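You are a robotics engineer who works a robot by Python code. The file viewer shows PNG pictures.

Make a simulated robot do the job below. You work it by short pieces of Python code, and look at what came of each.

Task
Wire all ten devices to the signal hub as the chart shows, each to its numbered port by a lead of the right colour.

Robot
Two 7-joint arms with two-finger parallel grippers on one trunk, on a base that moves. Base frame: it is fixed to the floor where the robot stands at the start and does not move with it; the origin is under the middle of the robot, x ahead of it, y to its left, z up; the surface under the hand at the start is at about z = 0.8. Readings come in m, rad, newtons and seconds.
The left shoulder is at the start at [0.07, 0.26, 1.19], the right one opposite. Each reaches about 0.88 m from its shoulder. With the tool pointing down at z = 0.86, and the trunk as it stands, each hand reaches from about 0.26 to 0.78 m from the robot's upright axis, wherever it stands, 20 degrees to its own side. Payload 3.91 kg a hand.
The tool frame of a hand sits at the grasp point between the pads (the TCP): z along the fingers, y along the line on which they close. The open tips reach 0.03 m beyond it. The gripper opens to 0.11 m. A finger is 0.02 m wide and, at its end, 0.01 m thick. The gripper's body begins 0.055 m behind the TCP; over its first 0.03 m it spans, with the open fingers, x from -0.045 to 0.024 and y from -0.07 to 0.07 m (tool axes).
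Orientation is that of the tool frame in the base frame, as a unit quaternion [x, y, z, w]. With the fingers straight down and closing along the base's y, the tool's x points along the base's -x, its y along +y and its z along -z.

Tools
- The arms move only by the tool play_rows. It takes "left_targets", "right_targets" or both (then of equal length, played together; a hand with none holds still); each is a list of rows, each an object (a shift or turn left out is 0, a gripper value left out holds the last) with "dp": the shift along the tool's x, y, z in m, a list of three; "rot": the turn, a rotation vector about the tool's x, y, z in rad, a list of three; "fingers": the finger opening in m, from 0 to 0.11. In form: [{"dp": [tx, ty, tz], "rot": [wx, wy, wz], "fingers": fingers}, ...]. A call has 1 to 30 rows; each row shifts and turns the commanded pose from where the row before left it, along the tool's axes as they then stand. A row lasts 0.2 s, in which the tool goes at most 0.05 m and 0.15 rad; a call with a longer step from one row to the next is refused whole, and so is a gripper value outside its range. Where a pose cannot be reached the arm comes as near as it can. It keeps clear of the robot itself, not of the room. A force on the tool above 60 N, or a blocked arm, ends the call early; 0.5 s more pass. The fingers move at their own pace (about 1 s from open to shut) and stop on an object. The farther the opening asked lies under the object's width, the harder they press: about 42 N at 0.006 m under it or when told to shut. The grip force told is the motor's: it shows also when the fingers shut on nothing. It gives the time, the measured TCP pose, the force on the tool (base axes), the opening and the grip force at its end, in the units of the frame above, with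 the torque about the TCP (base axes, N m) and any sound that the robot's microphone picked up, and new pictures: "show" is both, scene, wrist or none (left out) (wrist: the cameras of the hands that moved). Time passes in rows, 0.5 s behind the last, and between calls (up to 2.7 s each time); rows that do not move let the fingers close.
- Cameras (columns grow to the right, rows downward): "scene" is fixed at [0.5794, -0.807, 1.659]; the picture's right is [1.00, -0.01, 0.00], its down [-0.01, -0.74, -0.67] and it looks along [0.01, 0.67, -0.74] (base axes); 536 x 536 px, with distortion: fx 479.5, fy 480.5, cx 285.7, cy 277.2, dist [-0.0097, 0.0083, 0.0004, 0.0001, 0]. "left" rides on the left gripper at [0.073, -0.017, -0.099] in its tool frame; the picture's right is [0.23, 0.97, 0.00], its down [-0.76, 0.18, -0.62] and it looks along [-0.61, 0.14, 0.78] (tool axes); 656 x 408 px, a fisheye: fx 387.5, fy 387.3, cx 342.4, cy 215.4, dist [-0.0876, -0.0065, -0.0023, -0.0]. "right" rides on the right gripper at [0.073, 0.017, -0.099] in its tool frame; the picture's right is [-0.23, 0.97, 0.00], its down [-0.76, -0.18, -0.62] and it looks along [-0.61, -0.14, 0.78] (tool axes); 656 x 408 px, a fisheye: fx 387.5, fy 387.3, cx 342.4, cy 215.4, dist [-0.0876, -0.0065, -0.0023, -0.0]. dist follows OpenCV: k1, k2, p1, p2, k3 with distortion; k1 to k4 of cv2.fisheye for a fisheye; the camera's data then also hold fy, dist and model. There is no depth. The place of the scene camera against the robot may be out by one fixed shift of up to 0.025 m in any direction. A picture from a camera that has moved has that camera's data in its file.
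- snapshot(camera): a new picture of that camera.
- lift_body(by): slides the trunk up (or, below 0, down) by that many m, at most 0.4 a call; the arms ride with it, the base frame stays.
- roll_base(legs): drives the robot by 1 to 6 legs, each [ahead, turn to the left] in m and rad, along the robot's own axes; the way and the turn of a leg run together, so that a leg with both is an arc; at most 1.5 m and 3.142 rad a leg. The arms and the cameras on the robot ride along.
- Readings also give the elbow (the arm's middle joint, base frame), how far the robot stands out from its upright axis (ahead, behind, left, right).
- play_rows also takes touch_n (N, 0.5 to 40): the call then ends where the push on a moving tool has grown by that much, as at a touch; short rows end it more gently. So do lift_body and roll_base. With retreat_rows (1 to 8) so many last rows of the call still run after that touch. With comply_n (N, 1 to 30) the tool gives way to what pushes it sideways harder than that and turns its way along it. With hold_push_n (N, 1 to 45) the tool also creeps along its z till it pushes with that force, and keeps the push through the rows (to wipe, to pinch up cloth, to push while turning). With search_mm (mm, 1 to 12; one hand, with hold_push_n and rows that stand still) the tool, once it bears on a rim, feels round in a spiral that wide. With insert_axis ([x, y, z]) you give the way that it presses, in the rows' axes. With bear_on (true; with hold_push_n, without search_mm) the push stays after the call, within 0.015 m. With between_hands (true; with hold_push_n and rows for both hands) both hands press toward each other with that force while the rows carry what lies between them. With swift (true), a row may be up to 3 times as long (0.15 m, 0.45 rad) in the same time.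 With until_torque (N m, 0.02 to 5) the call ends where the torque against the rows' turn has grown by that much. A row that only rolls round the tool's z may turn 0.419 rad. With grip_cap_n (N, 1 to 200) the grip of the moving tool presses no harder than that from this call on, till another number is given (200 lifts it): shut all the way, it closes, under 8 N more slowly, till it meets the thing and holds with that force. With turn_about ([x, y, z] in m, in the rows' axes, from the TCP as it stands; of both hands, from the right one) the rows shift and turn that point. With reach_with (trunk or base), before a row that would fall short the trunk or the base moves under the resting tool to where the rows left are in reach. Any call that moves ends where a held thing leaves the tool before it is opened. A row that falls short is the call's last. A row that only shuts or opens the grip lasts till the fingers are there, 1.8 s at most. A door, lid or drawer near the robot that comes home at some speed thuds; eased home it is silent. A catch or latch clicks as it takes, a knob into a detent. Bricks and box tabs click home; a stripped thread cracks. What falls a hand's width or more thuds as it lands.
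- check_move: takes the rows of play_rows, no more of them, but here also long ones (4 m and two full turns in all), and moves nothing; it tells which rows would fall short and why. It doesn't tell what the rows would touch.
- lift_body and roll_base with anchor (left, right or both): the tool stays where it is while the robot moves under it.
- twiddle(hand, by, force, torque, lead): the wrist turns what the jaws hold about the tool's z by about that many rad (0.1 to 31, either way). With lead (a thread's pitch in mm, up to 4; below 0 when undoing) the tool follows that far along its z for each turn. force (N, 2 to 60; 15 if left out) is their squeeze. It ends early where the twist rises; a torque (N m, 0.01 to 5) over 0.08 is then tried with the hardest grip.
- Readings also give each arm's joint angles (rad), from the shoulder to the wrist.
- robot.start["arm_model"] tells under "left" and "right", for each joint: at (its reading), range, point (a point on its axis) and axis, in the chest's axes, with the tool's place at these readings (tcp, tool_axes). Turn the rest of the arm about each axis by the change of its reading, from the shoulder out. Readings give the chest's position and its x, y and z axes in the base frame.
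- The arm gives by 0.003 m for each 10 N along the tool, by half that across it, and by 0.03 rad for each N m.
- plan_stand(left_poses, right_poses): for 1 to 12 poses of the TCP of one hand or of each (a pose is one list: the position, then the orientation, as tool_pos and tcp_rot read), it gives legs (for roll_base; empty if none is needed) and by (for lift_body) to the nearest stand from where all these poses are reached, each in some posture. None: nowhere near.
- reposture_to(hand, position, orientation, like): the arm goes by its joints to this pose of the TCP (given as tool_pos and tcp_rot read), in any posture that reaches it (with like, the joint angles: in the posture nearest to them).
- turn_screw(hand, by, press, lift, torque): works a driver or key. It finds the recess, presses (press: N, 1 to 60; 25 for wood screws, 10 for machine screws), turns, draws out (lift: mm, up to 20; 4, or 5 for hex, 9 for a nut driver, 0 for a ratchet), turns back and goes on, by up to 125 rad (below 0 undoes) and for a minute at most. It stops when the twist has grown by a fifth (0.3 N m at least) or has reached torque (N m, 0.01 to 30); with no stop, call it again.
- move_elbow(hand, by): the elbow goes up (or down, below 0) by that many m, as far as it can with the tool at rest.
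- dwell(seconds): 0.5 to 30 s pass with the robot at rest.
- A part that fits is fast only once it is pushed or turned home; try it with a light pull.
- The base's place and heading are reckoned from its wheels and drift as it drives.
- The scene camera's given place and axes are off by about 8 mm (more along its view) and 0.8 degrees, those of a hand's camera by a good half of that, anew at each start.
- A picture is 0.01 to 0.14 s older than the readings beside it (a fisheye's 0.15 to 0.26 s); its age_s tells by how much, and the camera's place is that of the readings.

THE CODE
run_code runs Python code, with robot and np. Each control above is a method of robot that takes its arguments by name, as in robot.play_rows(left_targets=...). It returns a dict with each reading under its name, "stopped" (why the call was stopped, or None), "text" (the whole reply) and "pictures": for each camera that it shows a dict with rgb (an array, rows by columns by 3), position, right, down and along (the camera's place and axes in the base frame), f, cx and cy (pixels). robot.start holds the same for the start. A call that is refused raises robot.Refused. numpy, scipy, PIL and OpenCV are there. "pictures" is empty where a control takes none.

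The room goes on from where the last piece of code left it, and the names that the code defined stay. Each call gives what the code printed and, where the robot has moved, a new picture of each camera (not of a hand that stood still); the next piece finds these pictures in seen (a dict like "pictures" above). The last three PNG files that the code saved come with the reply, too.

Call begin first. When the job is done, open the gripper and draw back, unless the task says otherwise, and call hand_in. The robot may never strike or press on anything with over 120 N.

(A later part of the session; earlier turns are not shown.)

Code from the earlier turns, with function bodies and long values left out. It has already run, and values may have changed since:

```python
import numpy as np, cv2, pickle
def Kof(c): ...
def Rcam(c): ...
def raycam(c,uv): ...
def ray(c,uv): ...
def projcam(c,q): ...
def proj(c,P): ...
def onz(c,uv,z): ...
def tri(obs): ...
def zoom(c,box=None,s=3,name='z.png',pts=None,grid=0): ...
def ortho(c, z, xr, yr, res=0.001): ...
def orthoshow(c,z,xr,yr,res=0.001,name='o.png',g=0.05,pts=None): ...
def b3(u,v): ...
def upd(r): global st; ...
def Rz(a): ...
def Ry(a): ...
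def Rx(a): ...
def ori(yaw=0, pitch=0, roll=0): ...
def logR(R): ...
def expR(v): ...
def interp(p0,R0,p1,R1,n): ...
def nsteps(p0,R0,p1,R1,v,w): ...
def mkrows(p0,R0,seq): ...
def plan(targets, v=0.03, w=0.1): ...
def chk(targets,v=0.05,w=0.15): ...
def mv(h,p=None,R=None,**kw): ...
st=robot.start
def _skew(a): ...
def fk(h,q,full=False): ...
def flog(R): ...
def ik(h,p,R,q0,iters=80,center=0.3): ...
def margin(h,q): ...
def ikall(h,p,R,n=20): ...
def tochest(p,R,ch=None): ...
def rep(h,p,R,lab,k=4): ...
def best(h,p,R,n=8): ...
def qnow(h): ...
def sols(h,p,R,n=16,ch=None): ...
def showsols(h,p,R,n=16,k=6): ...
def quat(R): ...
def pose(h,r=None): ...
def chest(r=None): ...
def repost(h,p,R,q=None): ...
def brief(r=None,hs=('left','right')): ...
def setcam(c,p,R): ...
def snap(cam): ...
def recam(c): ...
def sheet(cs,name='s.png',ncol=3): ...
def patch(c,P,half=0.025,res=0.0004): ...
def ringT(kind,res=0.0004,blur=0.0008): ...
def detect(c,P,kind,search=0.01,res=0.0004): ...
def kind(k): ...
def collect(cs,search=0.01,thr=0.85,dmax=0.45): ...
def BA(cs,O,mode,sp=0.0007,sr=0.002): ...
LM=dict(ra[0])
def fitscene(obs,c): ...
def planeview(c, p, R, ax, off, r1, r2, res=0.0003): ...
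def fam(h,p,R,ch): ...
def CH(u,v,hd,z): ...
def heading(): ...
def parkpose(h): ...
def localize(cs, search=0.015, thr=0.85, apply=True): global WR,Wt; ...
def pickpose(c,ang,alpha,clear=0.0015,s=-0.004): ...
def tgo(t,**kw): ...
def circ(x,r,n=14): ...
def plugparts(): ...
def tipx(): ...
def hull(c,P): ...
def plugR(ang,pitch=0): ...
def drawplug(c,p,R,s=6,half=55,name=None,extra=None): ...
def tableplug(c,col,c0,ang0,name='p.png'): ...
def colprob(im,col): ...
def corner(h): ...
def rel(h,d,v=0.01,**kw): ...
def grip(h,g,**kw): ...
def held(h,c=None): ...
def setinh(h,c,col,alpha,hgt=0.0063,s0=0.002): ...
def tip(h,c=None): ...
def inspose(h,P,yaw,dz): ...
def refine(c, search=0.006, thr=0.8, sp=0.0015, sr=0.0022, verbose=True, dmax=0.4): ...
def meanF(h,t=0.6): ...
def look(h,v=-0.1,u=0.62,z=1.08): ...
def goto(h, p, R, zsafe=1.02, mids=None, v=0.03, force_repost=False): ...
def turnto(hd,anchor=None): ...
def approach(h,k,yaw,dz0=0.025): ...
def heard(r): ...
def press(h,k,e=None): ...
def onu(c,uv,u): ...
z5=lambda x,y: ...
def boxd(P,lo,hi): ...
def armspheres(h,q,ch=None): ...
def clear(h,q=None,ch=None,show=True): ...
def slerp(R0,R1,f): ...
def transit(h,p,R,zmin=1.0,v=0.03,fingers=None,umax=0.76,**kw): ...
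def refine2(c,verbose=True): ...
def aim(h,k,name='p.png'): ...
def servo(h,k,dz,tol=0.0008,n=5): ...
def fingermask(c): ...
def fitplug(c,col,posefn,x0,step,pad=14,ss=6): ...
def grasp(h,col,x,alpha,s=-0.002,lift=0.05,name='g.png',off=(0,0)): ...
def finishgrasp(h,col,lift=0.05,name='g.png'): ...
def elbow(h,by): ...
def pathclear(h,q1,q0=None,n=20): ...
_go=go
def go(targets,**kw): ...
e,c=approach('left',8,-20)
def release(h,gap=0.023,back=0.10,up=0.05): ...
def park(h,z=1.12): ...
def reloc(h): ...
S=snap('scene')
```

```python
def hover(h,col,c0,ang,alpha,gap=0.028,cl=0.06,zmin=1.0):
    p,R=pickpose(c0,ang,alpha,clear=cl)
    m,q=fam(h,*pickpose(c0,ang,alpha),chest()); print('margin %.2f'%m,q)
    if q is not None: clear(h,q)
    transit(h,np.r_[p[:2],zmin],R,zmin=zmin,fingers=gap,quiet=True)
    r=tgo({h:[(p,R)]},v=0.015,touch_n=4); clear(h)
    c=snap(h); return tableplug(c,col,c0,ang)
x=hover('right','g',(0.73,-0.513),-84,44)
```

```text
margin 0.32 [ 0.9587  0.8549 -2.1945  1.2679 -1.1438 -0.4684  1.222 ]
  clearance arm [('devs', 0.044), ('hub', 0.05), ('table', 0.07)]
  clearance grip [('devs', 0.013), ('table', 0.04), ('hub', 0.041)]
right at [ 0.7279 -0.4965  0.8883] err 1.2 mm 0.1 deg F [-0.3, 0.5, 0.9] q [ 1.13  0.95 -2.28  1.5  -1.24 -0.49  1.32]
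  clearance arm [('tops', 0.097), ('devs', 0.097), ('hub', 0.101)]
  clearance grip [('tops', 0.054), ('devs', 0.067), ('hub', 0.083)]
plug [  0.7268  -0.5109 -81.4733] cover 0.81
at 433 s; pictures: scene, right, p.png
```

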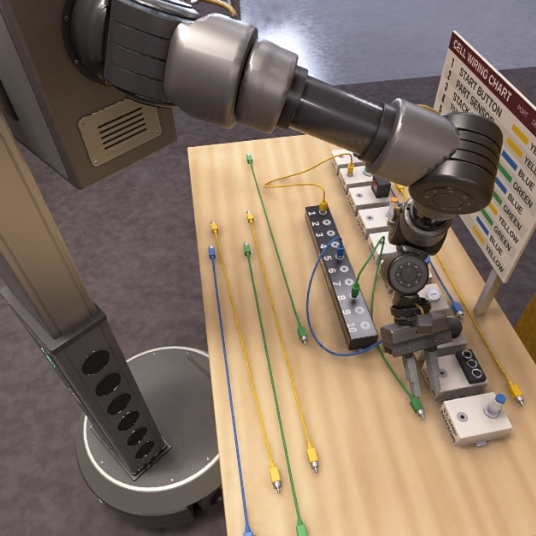

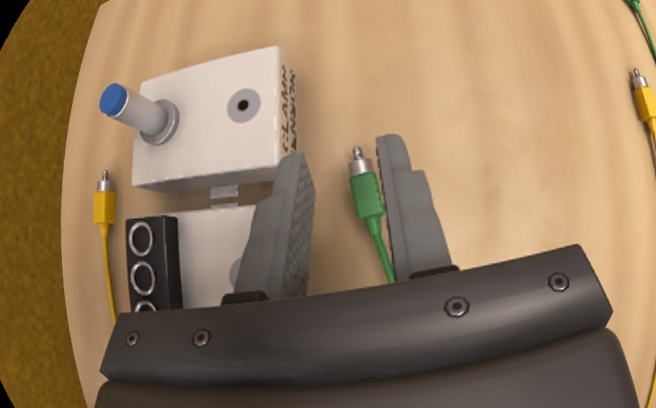

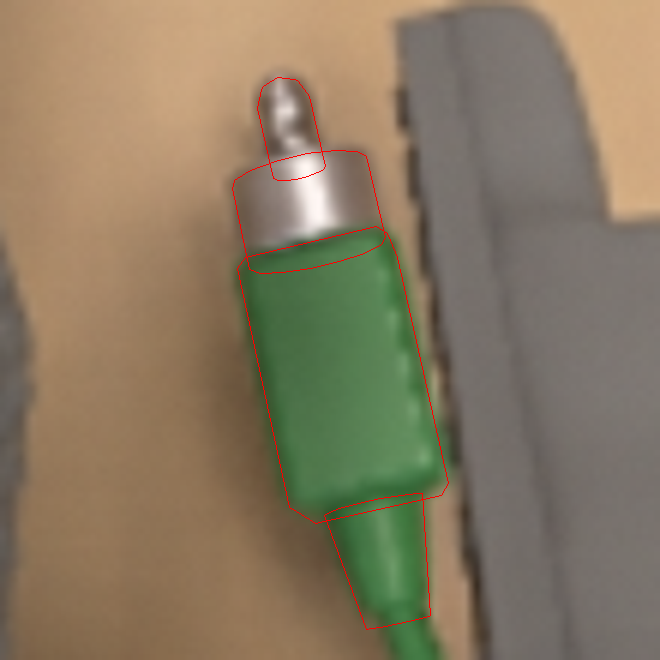

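```python
grasp('right','g',x,44,lift=0.06)
w=inspose('right',(0.70,-0.66,0.84),35,0.06)
t={'right':[((0.69,-0.62,0.92),ori(90,-40)),((0.68,-0.66,0.95),ori(65,0)),w]}
tgo(t,v=0.02,touch_n=4); clear('right')
S=snap('scene'); zoom(S,(240,160,536,536),4,'z.png')
```

```text
plug [  0.7257  -0.5092 -80.6249] cover 0.86
plug [  0.7258  -0.5125 -80.8689] cover 0.85
touch True corner height 0.3 mm F [0.1, 0.0, 0.1]
right p [ 0.7238 -0.4952  0.8296] F [0.2 0.4 0.6] T [0.04, -0.02, 0.03] gap 0.0136 41.9 q [ 0.95  0.87 -2.18  1.31 -1.13 -0.54  1.2 ]
in hand: s=2.8 mm cover 0.87
right p [ 0.7254 -0.495   0.8894] F [-0.4 -0.7 -0.1] T [-0.01, 0.0, 0.01] gap 0.0136 42.1 q [ 1.07  0.99 -2.16  1.53 -1.3  -0.59  1.28]
right at [ 0.678  -0.6698  0.9462] err 4.8 mm 0.3 deg F [0.2, -0.6, 0.3] q [ 1.96  2.32 -2.5   1.29 -0.35  0.53  0.78]
  clearance arm [('table', 0.184), ('devs', 0.226), ('tops', 0.248)]
  clearance grip [('table', 0.136), ('devs', 0.21), ('tops', 0.228)]
at 454 s; pictures: scene, right, g.png, z.png
```

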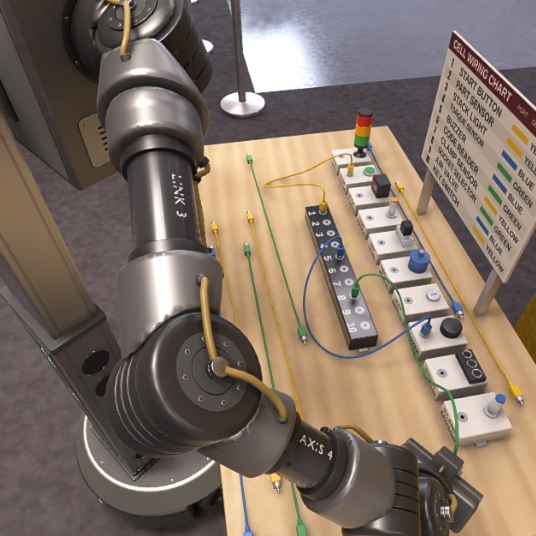

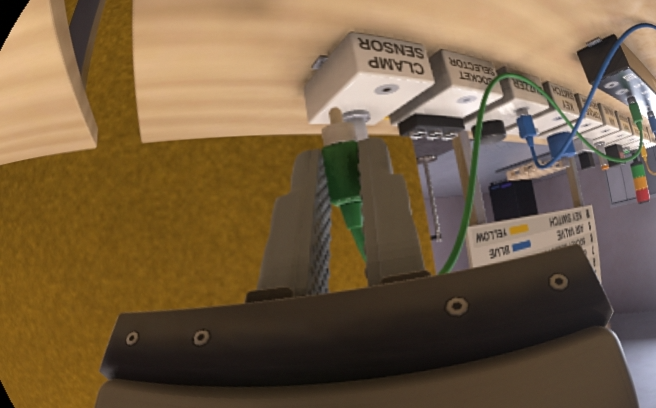

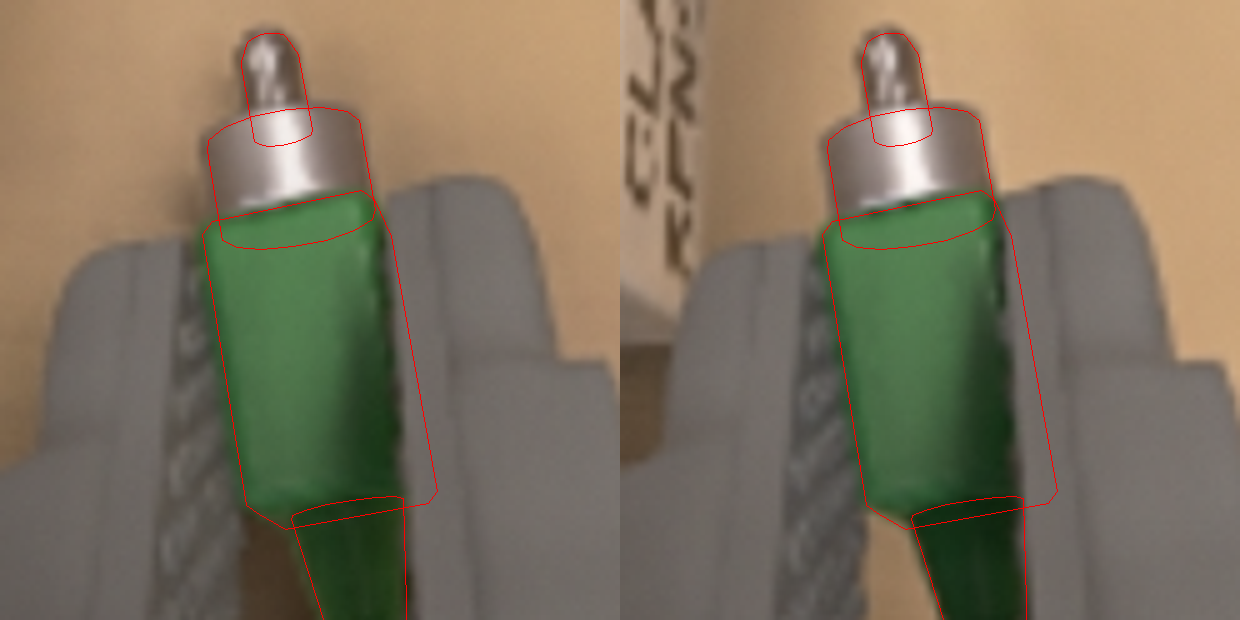

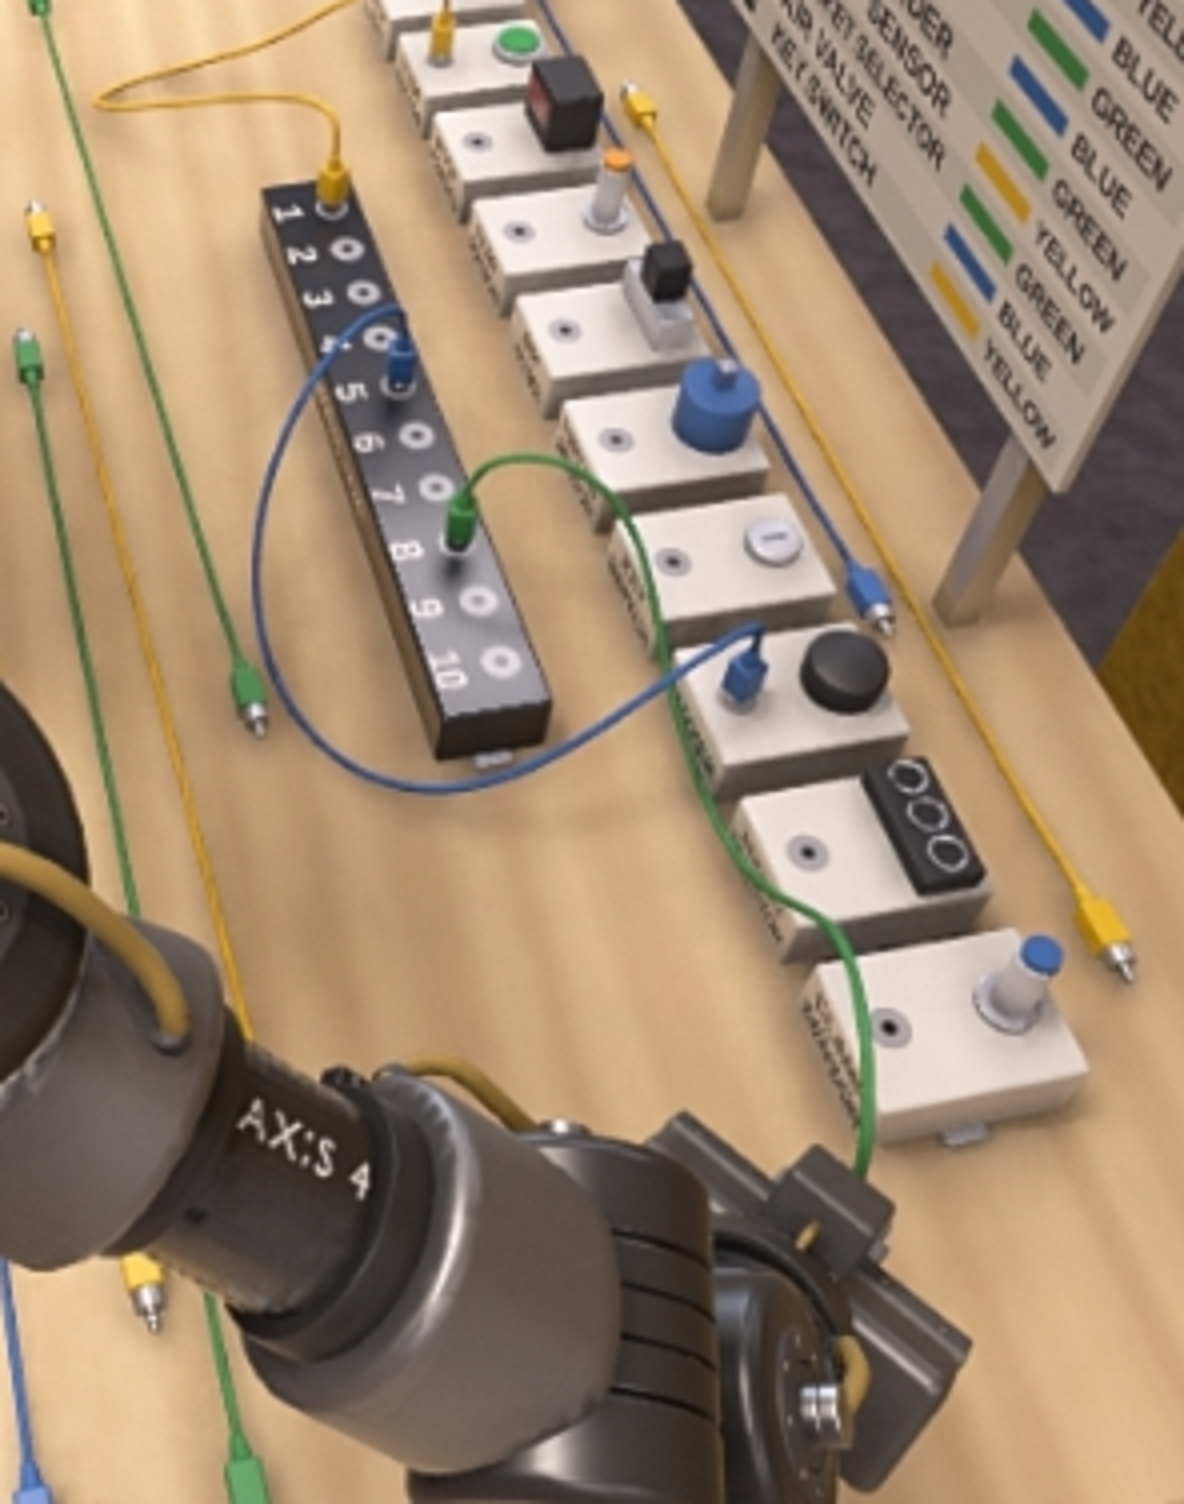

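```python
w1=inspose('right',(0.72,-0.54,0.84),30,0.06); w2=inspose('right',LM['socket'],25,0.05)
tgo({'right':[w1,w2]},v=0.02,touch_n=4); clear('right')
e,c=approach('right','socket',25)
```

```text
right at [ 0.769  -0.4833  0.9354] err 1.5 mm 0.5 deg F [0.9, -0.4, -0.6] q [ 2.39  2.44 -2.56  1.71 -0.51 -0.23  0.89]
  clearance arm [('tops', 0.141), ('devs', 0.147), ('table', 0.173)]
  clearance grip [('tops', 0.109), ('devs', 0.119), ('table', 0.127)]
  socket-tip [ -2.2   1.1 -27.7] rings ['torque', 'clamp'] corr [2.4 0.2 0.2] px 0.03 tilt 0.3
  socket-tip [-0.3 -0.9 -8.7] rings ['torque', 'key', 'clamp'] corr [ 2.3  0.3 -0.1] px 0.66 tilt 0.2
  socket-tip [-1.   0.4 -5.9] rings ['key', 'clamp'] corr [ 2.6 -0.   0.3] px 0.06 tilt 0.3
  socket-tip [-0.2  0.2 -5. ] rings ['key', 'clamp'] corr [ 3.  -0.   0.1] px 0.05 tilt 0.3
at 467 s; pictures: scene, right, p.png
```

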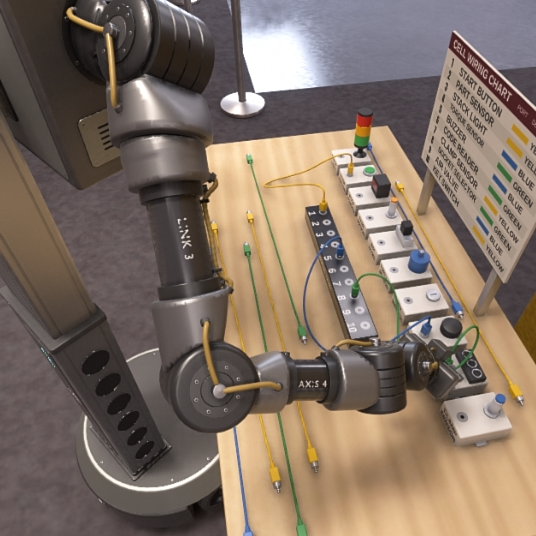

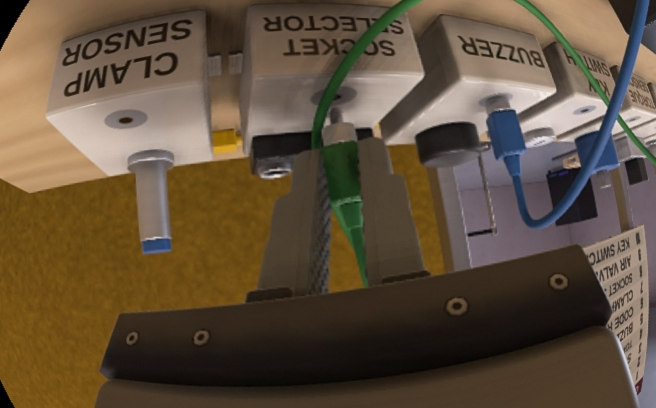

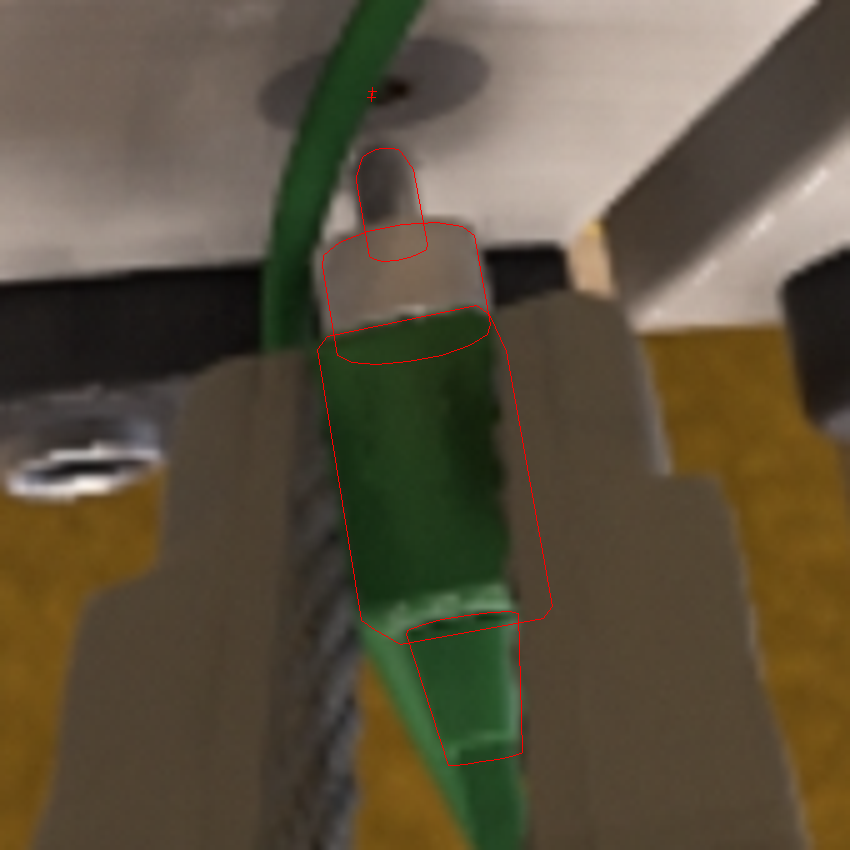

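```python
S=snap('scene'); zoom(S,(370,280,510,420),8,'z.png',grid=10)
zoom(c['rgb'][::-1,::-1],(150,140,500,408),4,'r.png')
```

```text
at 467 s; pictures: z.png, r.png
```

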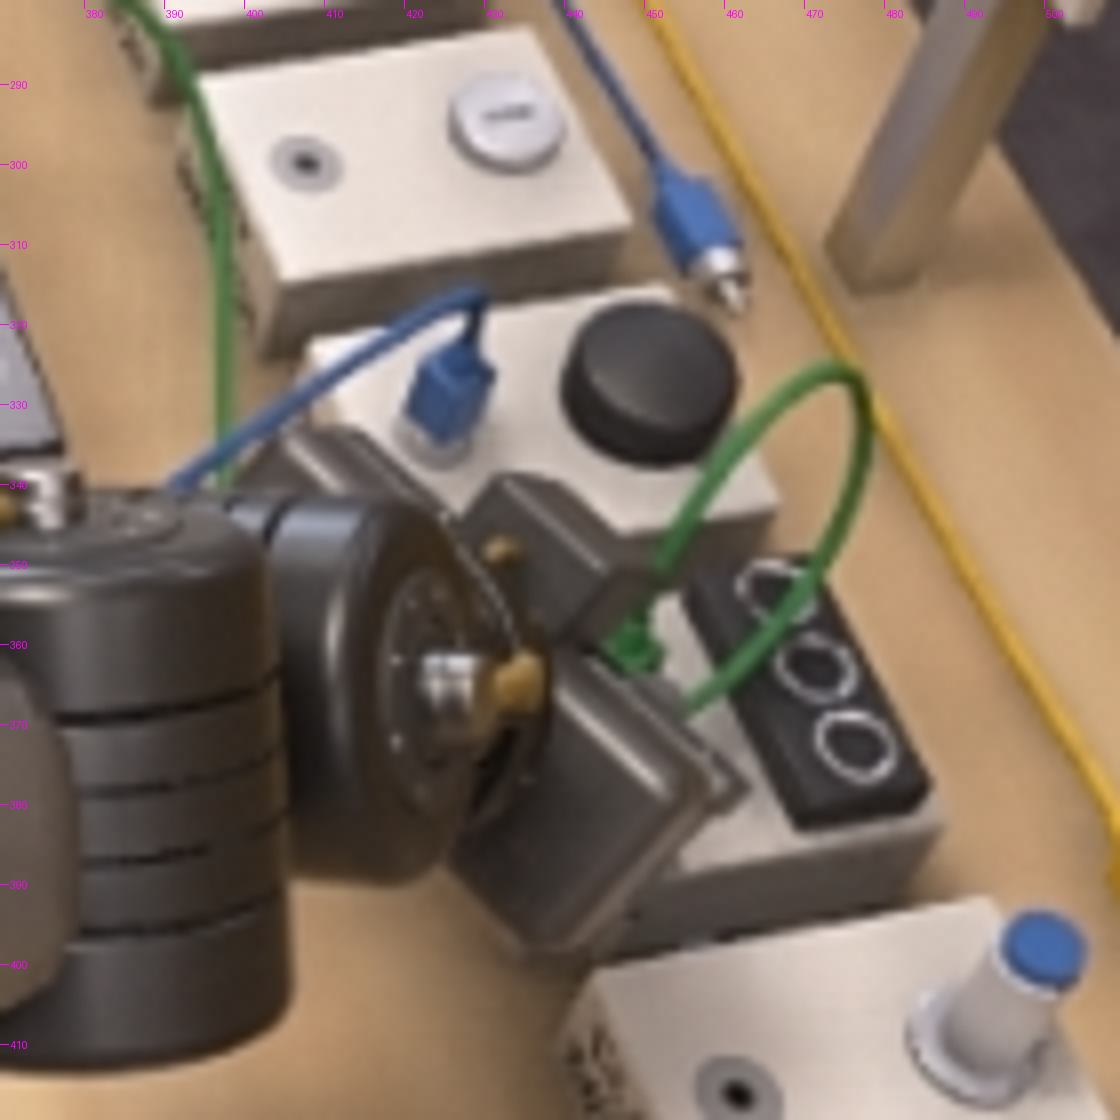

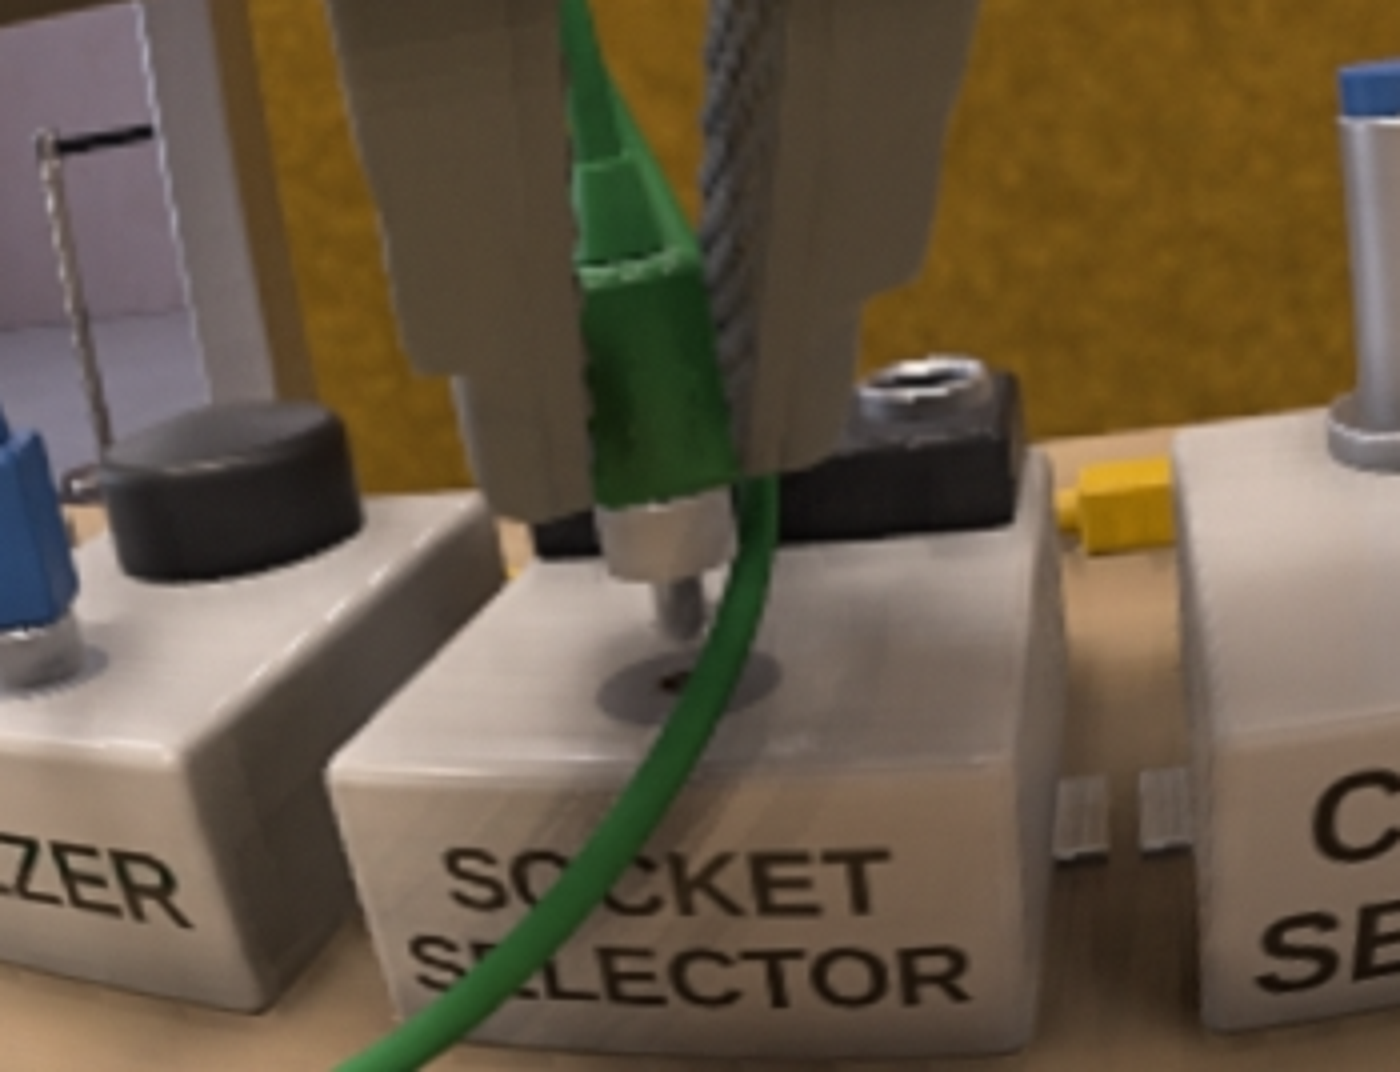

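```python
press('right','socket',e); release('right')
```

```text
socket-tip [0.  1.5 1.1] rings ['key', 'clamp'] corr [ 2.7 -0.   0.8] px 0.02 tilt 0.3
touch F [-0.4  0.2  2.8] []
Traceback (most recent call last):
  File "code71", line 2, in <module>
    press('right','socket',e); release('right')
    ~~~~~^^^^^^^^^^^^^^^^^^^^
  File "code42", line 9, in press
    drawplug(c,*held(h,c),s=5,half=85,name='p.png'); raise RuntimeError('not in the hole')
                                                     ^^^^^^^^^^^^^^^^^^^^^^^^^^^^^^^^^^^^^
RuntimeError: not in the hole
at 469 s; pictures: scene, right, p.png
```

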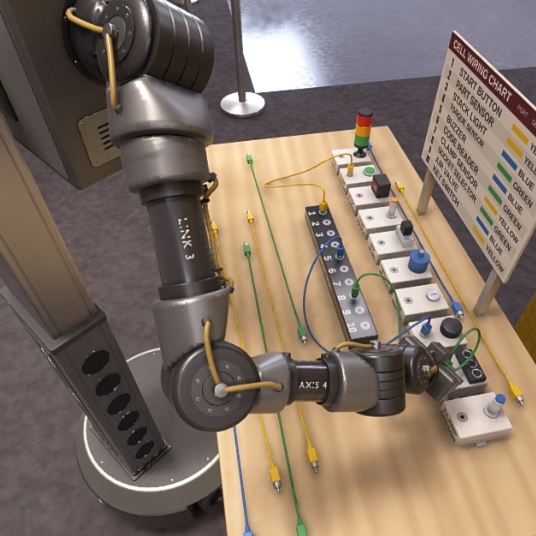

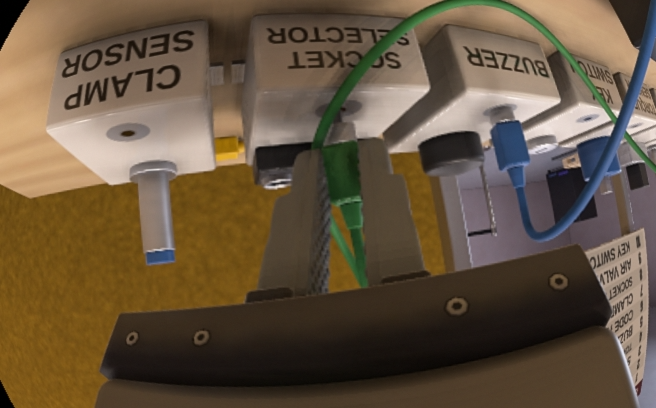

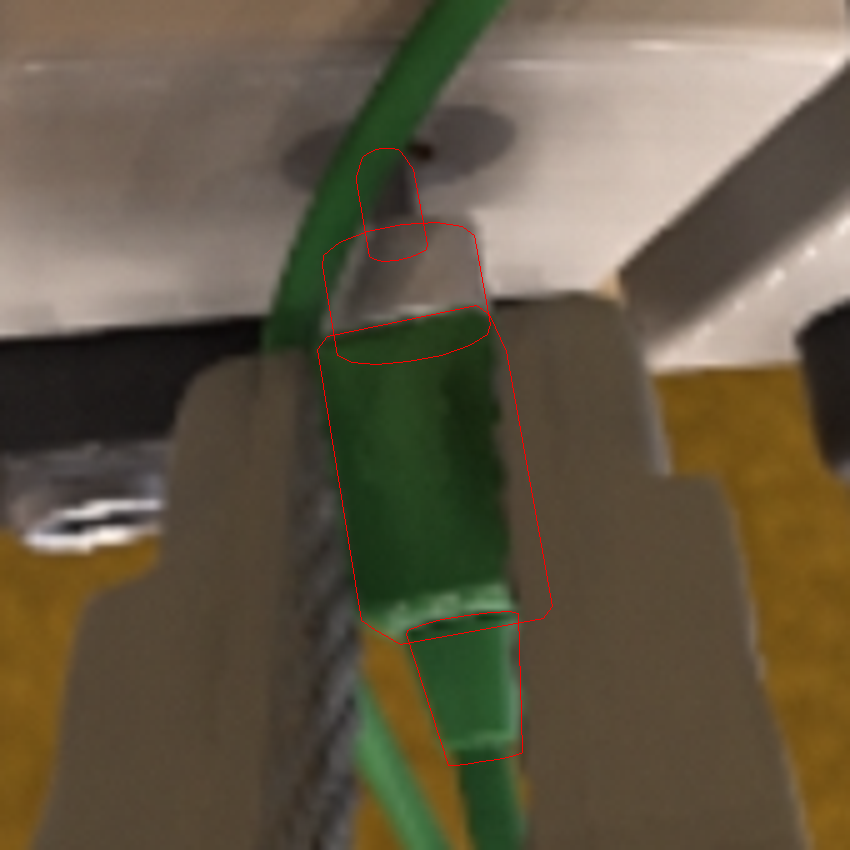

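```python
rel('right',[-0.0003,0.0016,0.0025])
e,c=aim('right','socket')
if np.linalg.norm(e[:2])>0.0007:
    rel('right',[e[0],e[1],0]); e,c=aim('right','socket')
press('right','socket',e); release('right')
```

```text
socket-tip [ 0.4 -0.1 -0.2] rings ['key', 'clamp'] corr [2.4 0.2 1.3] px 0.02 tilt 0.2
  socket-tip [ 0.5 -0.1  2.6] rings ['key', 'clamp'] corr [ 2.5  0.8 -0.1] px 0.02 tilt 0.5
touch F [-3.  -0.9  1.7] []
  socket-tip [ 0.6 -0.2  3.3] rings ['key', 'clamp'] corr [ 2.3 -0.5  1.8] px 0.08 tilt 0.7
push F [-6.3  1.4  7.4] [] None
Traceback (most recent call last):
  File "code72", line 6, in <module>
    press('right','socket',e); release('right')
    ~~~~~^^^^^^^^^^^^^^^^^^^^
  File "code42", line 12, in press
    if not any('snap' in s for s in hd) or e[2]<0.008: raise RuntimeError('no snap')
                                                       ^^^^^^^^^^^^^^^^^^^^^^^^^^^^^
RuntimeError: no snap
at 472 s; pictures: scene, p.png
```

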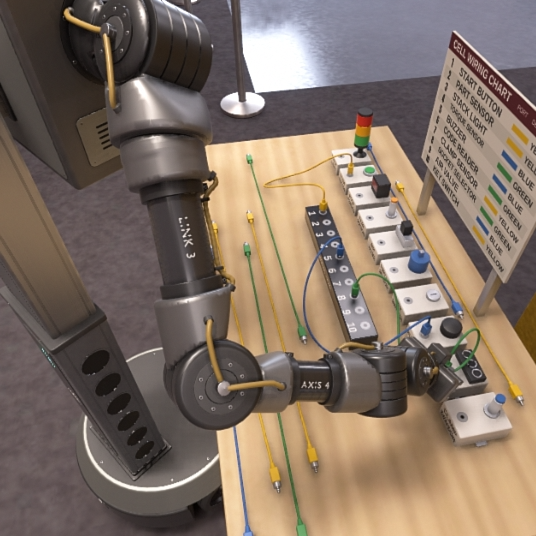

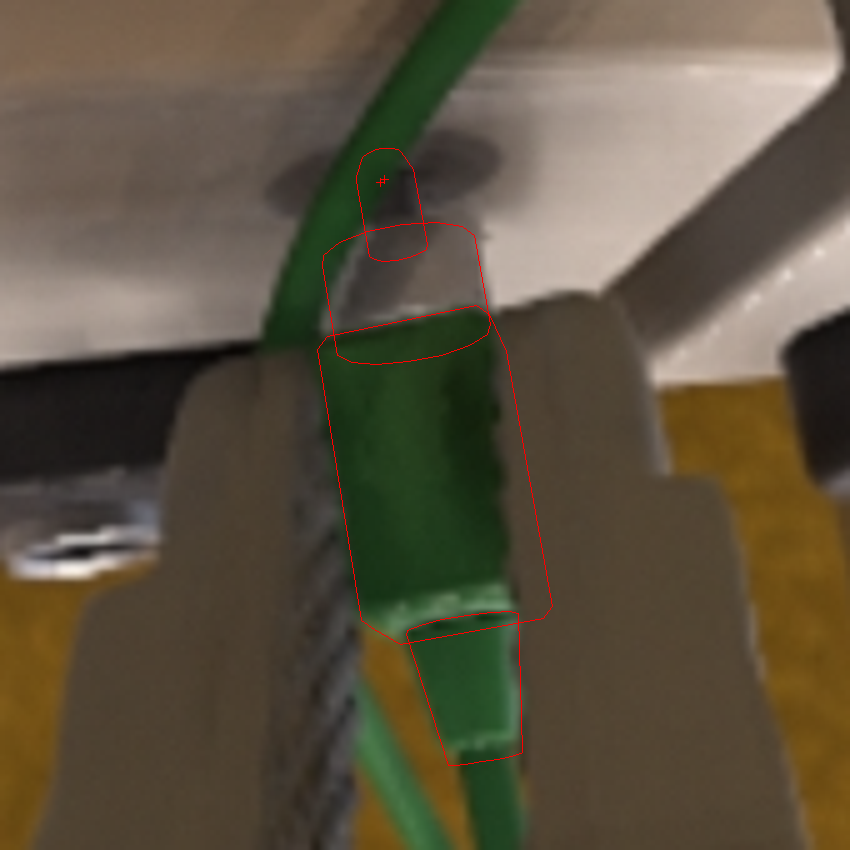

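```python
print(st['text']); print(margin('right',qnow('right')))
```

```text
time: 472.0
left_tool_pos: [0.2602, 0.4056, 1.1194]
left_tcp_rot: [-0.094, 0.996, 0.0, -0.001]
left_force: [0.1, 0.0, 0.5]
left_mean force: [0.37, -0.07, -0.2]
left_torque: [-0.02, -0.02, -0.01]
left_finger_gap: 0.0225
left_finger_force: 0.1
left_joint angles: [1.866, 0.77, -2.114, 2.208, -1.182, -0.023, 2.335]
left_elbow: [0.0685, 0.4983, 1.4777]
right_tool_pos: [0.8441, -0.3378, 0.8812]
right_tcp_rot: [-0.281, 0.877, 0.122, 0.369]
right_force: [-6.5, 0.3, 7.4]
right_mean force: [-4.39, 1.04, 6.13]
right_torque: [0.13, 0.13, 0.08]
right_finger_gap: 0.0136
right_finger_force: 42.1
right_joint angles: [2.536, 2.548, -2.574, 1.518, -0.559, -0.166, 0.684]
right_elbow: [0.4749, -0.5014, 1.1402]
right hand out of reach, approached as far as the arm can: row 2 (row 2: joint 2, 3 at its end (1 is at the shoulder); short by 0.0 m and 0.0 rad)
right joints allow a turn about the tool's z of: [2.269, -3.665]
trunk travel left (down, up): [-0.917, 0.023]
robot x, y, heading: [0.1881, -0.1063, 0.806]
stands out: [0.471, 0.284, 0.585, 0.687]
chest position: [0.1812, -0.1057, 1.4073]
chest axes: [[0.696, 0.718, 0.0008], [-0.718, 0.696, -0.0018], [-0.0019, 0.0007, 1.0]]
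-0.008369999999999767
at 472 s; pictures: none, as the robot has not moved
```

```python
rel('right',[-0.001,0,0.012],v=0.003); rel('right',[0,0,0.04],v=0.01); brief(hs=('right',))
# self-motion curve at this pose
def selfmotion(h,p,R,q,n=40,step=0.08):
    pc,Rc=tochest(p,R); out=[]
    for sg in (1,-1):
        qq=q.copy(); prev=None
        for i in range(n):
            P,Rt,pts,axs=fk(h,qq,True); J=np.vstack([np.cross(axs,P-pts).T,0.2*axs.T]); nv=np.linalg.svd(J)[2][-1]
            nv=nv*sg if prev is None else nv*np.sign(nv@prev); prev=nv; qq=qq+nv*step
            for k in range(3):
                P,Rt,pts,axs=fk(h,qq,True); J=np.vstack([np.cross(axs,P-pts).T,0.2*axs.T]); qq=qq+np.linalg.pinv(J)@np.r_[pc-P,0.2*flog(Rc@Rt.T)]
            if margin(h,qq)<-0.05: break
            out.append((sg*(i+1),qq.copy()))
    cp,cR=chest()
    for i,qq in sorted(out,key=lambda a:a[0])[::4]: print(i,np.round(qq,2),'m %.2f'%margin(h,qq),'elbow',np.round(cR@fk(h,qq,True)[2][3]+cp,2))
selfmotion('right',*pose('right'),qnow('right'))
print(fam('right',*pose('right'),chest()))
```

```text
right at [ 0.7671 -0.4843  0.8895] err 4.7 mm 0.5 deg F [0.2, -0.1, 0.4] q [ 2.52  2.55 -2.56  1.56 -0.56 -0.19  0.7 ]
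right p [ 0.7687 -0.4836  0.9297] F [ 0.   0.7 -0.6] T [0.0, 0.0, 0.0] gap 0.0136 41.8 q [ 2.46  2.53 -2.48  1.68 -0.62 -0.24  0.8 ]
-3 [ 2.55  2.61 -2.37  1.66 -0.77 -0.29  0.71] m -0.05 elbow [ 0.36 -0.57  1.13]
2 [ 2.41  2.47 -2.55  1.69 -0.53 -0.22  0.85] m 0.01 elbow [ 0.37 -0.61  1.18]
(0.7506314570339078, array([ 0.2097,  1.4909, -1.6811,  1.6709,  0.7154, -0.2718,  1.5859]))
at 474 s; pictures: scene, right
```

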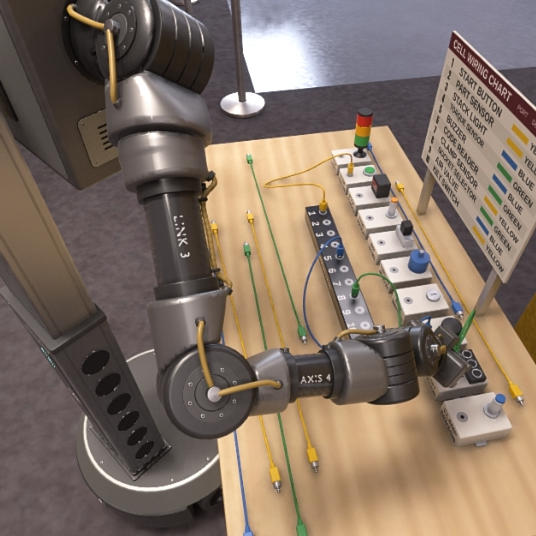

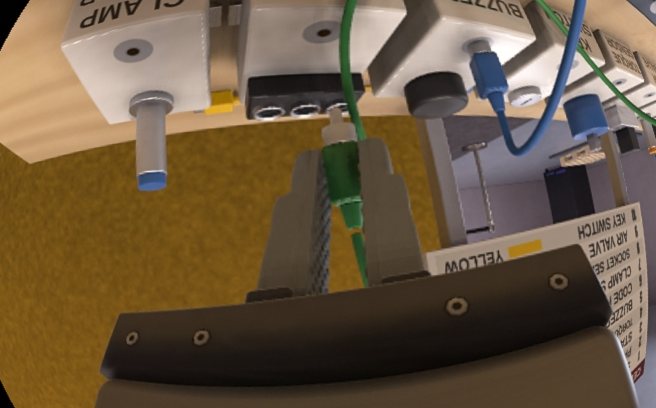

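```python
q=qnow('right'); p,R=pose('right'); cp=chest()[0]
for hd in (30,25,20,15,10,5,0):
    ch=CH(cp[0],cp[1],hd,cp[2]); q,e_=ik('right',*tochest(p,R,ch),q,center=0.1)
    q2,e2=ik('right',*tochest(p-[0,0,0.06],R,ch),q,center=0.1)
    print(hd,np.round(q,2),'%.3f m %.2f | low m %.2f'%(e_,margin('right',q),margin('right',q2)),np.round(ch[1]@fk('right',q,True)[2][3]+ch[0],2))
```

```text
30 [ 2.65  2.54 -2.53  1.66 -0.75 -0.33  0.73] 0.000 m 0.03 | low m 0.02 [ 0.36 -0.59  1.13]
25 [ 2.84  2.55 -2.55  1.61 -0.93 -0.39  0.69] 0.017 m 0.02 | low m 0.02 [ 0.37 -0.58  1.11]
20 [ 2.95  2.55 -2.55  1.57 -1.08 -0.38  0.67] 0.053 m 0.02 | low m 0.02 [ 0.36 -0.58  1.1 ]
15 [ 2.95  2.55 -2.55  1.63 -1.12 -0.32  0.67] 0.104 m 0.02 | low m 0.02 [ 0.32 -0.6   1.1 ]
10 [ 2.95  2.55 -2.55  1.69 -1.16 -0.27  0.68] 0.157 m 0.02 | low m 0.02 [ 0.28 -0.61  1.1 ]
5 [ 2.95  2.55 -2.55  1.9  -1.22 -0.45  0.81] 0.202 m 0.02 | low m 0.02 [ 0.24 -0.62  1.1 ]
0 [ 2.95  2.55 -2.55  1.99 -1.27 -0.44  0.85] 0.258 m 0.02 | low m 0.02 [ 0.2  -0.62  1.1 ]
at 474 s; pictures: none, as the robot has not moved
```

```python
def pathinfo(h,q1,q0=None,n=11):
    q0=qnow(h) if q0 is None else q0; cp,cR=chest()
    for f in np.linspace(0,1,n):
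        q=q0+(q1-q0)*f; P,R=fk(h,q); print('%.1f'%f,np.round(cR@P+cp,2),np.round(cR@R[:,2],2),np.round(clear(h,q,show=False),2))
pA=np.array([0.71,-0.50,1.02]); RA=ori(45,25)
print(chk({'right':[(pA,RA)]}))
qa,ea=ik('right',*tochest(pA,RA),qnow('right'),center=0.05); m,qb=fam('right',pA,RA,chest()); print(qa,ea,m,qb)
pathinfo('right',qb,qa)
```

```text
every row is in reach
[ 2.0706  2.2054 -2.2094  1.9252 -1.0516 -0.1666  1.097 ] 3.8133816156793185e-09 0.5444201803079676 [ 0.4267  1.863  -1.6124  1.9688  0.0433 -0.0371  1.4073]
0.0 [ 0.71 -0.5   1.02] [ 0.3   0.3  -0.91] [0.24 0.2 ]
0.1 [ 0.71 -0.52  1.03] [ 0.32  0.25 -0.91] [0.23 0.22]
0.2 [ 0.72 -0.54  1.04] [ 0.35  0.21 -0.91] [0.2  0.23]
0.3 [ 0.72 -0.55  1.05] [ 0.36  0.19 -0.91] [0.18 0.24]
0.4 [ 0.73 -0.55  1.06] [ 0.37  0.17 -0.91] [0.16 0.24]
0.5 [ 0.73 -0.55  1.06] [ 0.38  0.17 -0.91] [0.14 0.24]
0.6 [ 0.73 -0.55  1.06] [ 0.38  0.18 -0.91] [0.14 0.24]
0.7 [ 0.73 -0.54  1.05] [ 0.37  0.2  -0.91] [0.14 0.23]
0.8 [ 0.73 -0.53  1.04] [ 0.35  0.23 -0.91] [0.15 0.22]
0.9 [ 0.72 -0.51  1.03] [ 0.33  0.26 -0.91] [0.16 0.21]
1.0 [ 0.71 -0.5   1.02] [ 0.3   0.3  -0.91] [0.18 0.2 ]
at 474 s; pictures: scene
```

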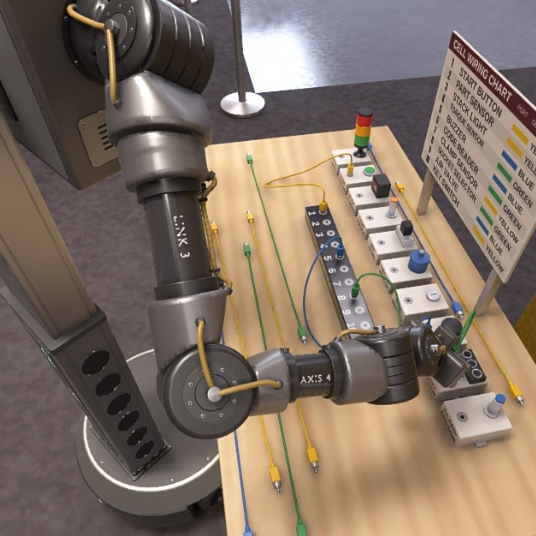

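```python
tgo({'right':[(pA,RA)]},v=0.02,touch_n=4)
repost('right',pA,RA,qb); print(heard(st))
turnto(20,'right'); brief(hs=('right',))
p,R=inspose('right',LM['socket']+[-0.01,-0.015,0],22,0.06)
tgo({'right':[(p,R)]},v=0.02,touch_n=4); clear('right')
c=reloc('right')
e,c=approach('right','socket',22)
```

```text
right at [ 0.7124 -0.4993  1.0179] err 3.2 mm 0.4 deg F [0.0, 0.5, 0.1] q [ 2.12  2.22 -2.22  1.91 -1.09 -0.17  1.08]
right p [ 0.7107 -0.5002  1.0201] F [ 0.2 -0.3 -0.3] T [0.04, -0.01, 0.01] gap 0.0136 41.8 q [ 0.46  1.85 -1.64  1.96  0.04 -0.04  1.4 ]
[]
heading 20.2 chest [ 0.1571 -0.1376  1.4113] None
right p [ 0.7122 -0.498   1.0205] F [-0.   0.4  0.4] T [0.01, 0.06, 0.0] gap 0.0136 41.4 q [ 0.61  1.54 -1.18  1.9  -0.59 -0.12  1.36]
right at [ 0.7583 -0.4953  0.9477] err 1.6 mm 0.2 deg F [0.3, -0.6, -1.2] q [ 0.35  1.36 -1.31  1.73  0.2  -0.32  1.42]
  clearance arm [('tops', 0.161), ('devs', 0.163), ('table', 0.184)]
  clearance grip [('tops', 0.13), ('devs', 0.135), ('table', 0.137)]
too few rings 1
  socket-tip [  0.5   1.  -26.3] rings ['socket', 'clamp'] corr [ 0.4 -1.2  2.7] px 0.12 tilt 0.2
  socket-tip [ -0.4  -0.2 -11.7] rings ['socket', 'clamp'] corr [ 2.6 -1.8  4. ] px 0.06 tilt 0.3
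  socket-tip [ 0.7  0.3 -4.4] rings ['socket', 'clamp'] corr [ 1.3 -0.8  1.7] px 0.13 tilt 0.2
at 494 s; pictures: scene, right, left, p.png
```

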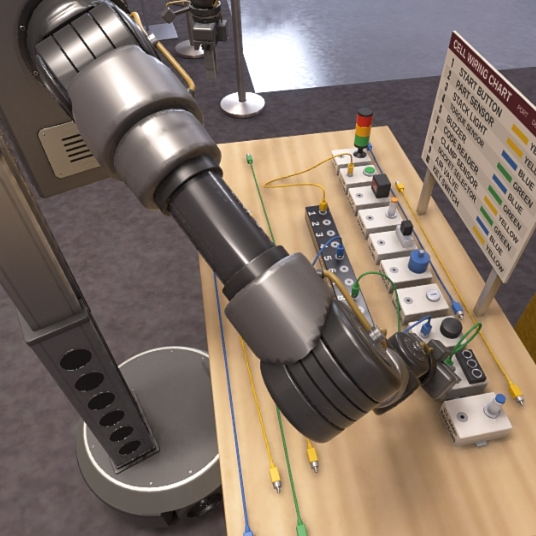

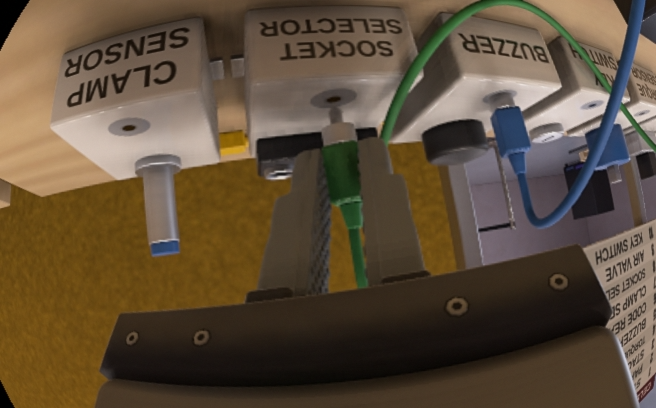

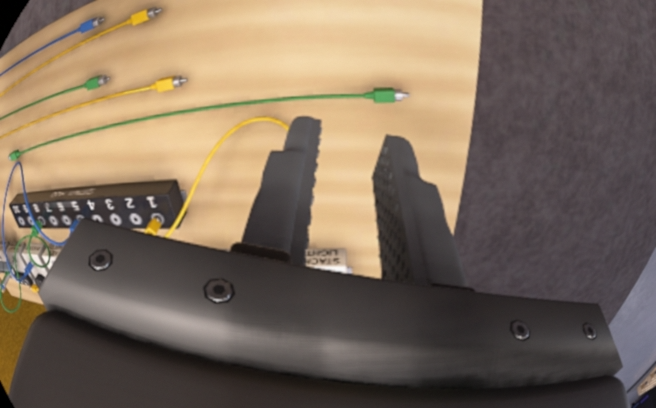

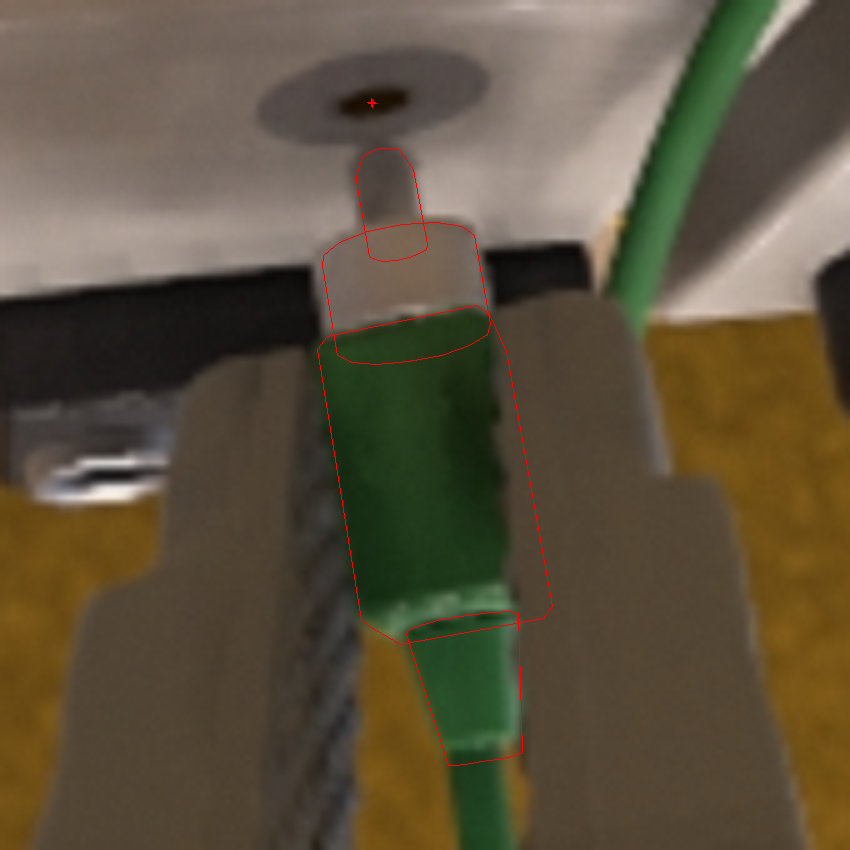

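```python
_press=press
def press(h,k,e=None):
    m=margin(h,qnow(h)); print('joint margin %.2f'%m)
    if m<0.08: raise RuntimeError('joint margin')
    return _press(h,k,e)
press('right','socket',e); release('right')
```

```text
joint margin 0.97
  socket-tip [ 0.2 -0.   2.7] rings ['key', 'socket', 'clamp'] corr [ 1.4 -1.   0.5] px 0.06 tilt 0.6
touch F [-2.1  3.1  2.5] []
  socket-tip [-0.2  0.1  9.6] rings ['key', 'clamp'] corr [ 2.1 -1.6  0.4] px 0.04 tilt 1.0
push F [-3.7  1.3 13.5] ['heard: snap'] None
pull F [-0.9  1.2 -3.1] rise 0.4 mm []
  socket-tip [0.2 0.  9.5] rings ['key', 'clamp'] corr [ 1.8 -1.4  0.4] px 0.04 tilt 0.3
right p [ 0.7671 -0.4804  0.8767] F [ 0.2 -0.  -0.6] T [0.0, 0.0, -0.03] gap 0.0226 0.1 q [ 0.32  1.18 -1.3   1.5   0.24 -0.25  1.38]
right p [ 0.7175 -0.4982  0.9981] F [ 0.5 -0.3 -0.9] T [0.02, -0.01, 0.04] gap 0.0226 0.2 q [ 0.44  1.52 -1.16  1.96 -0.36 -0.4   1.67]
  clearance arm [('scenecam', 0.185), ('tops', 0.224), ('devs', 0.234)]
  clearance grip [('tops', 0.195), ('devs', 0.206), ('hub', 0.215)]
at 512 s; pictures: scene, right, p.png, s.png
```

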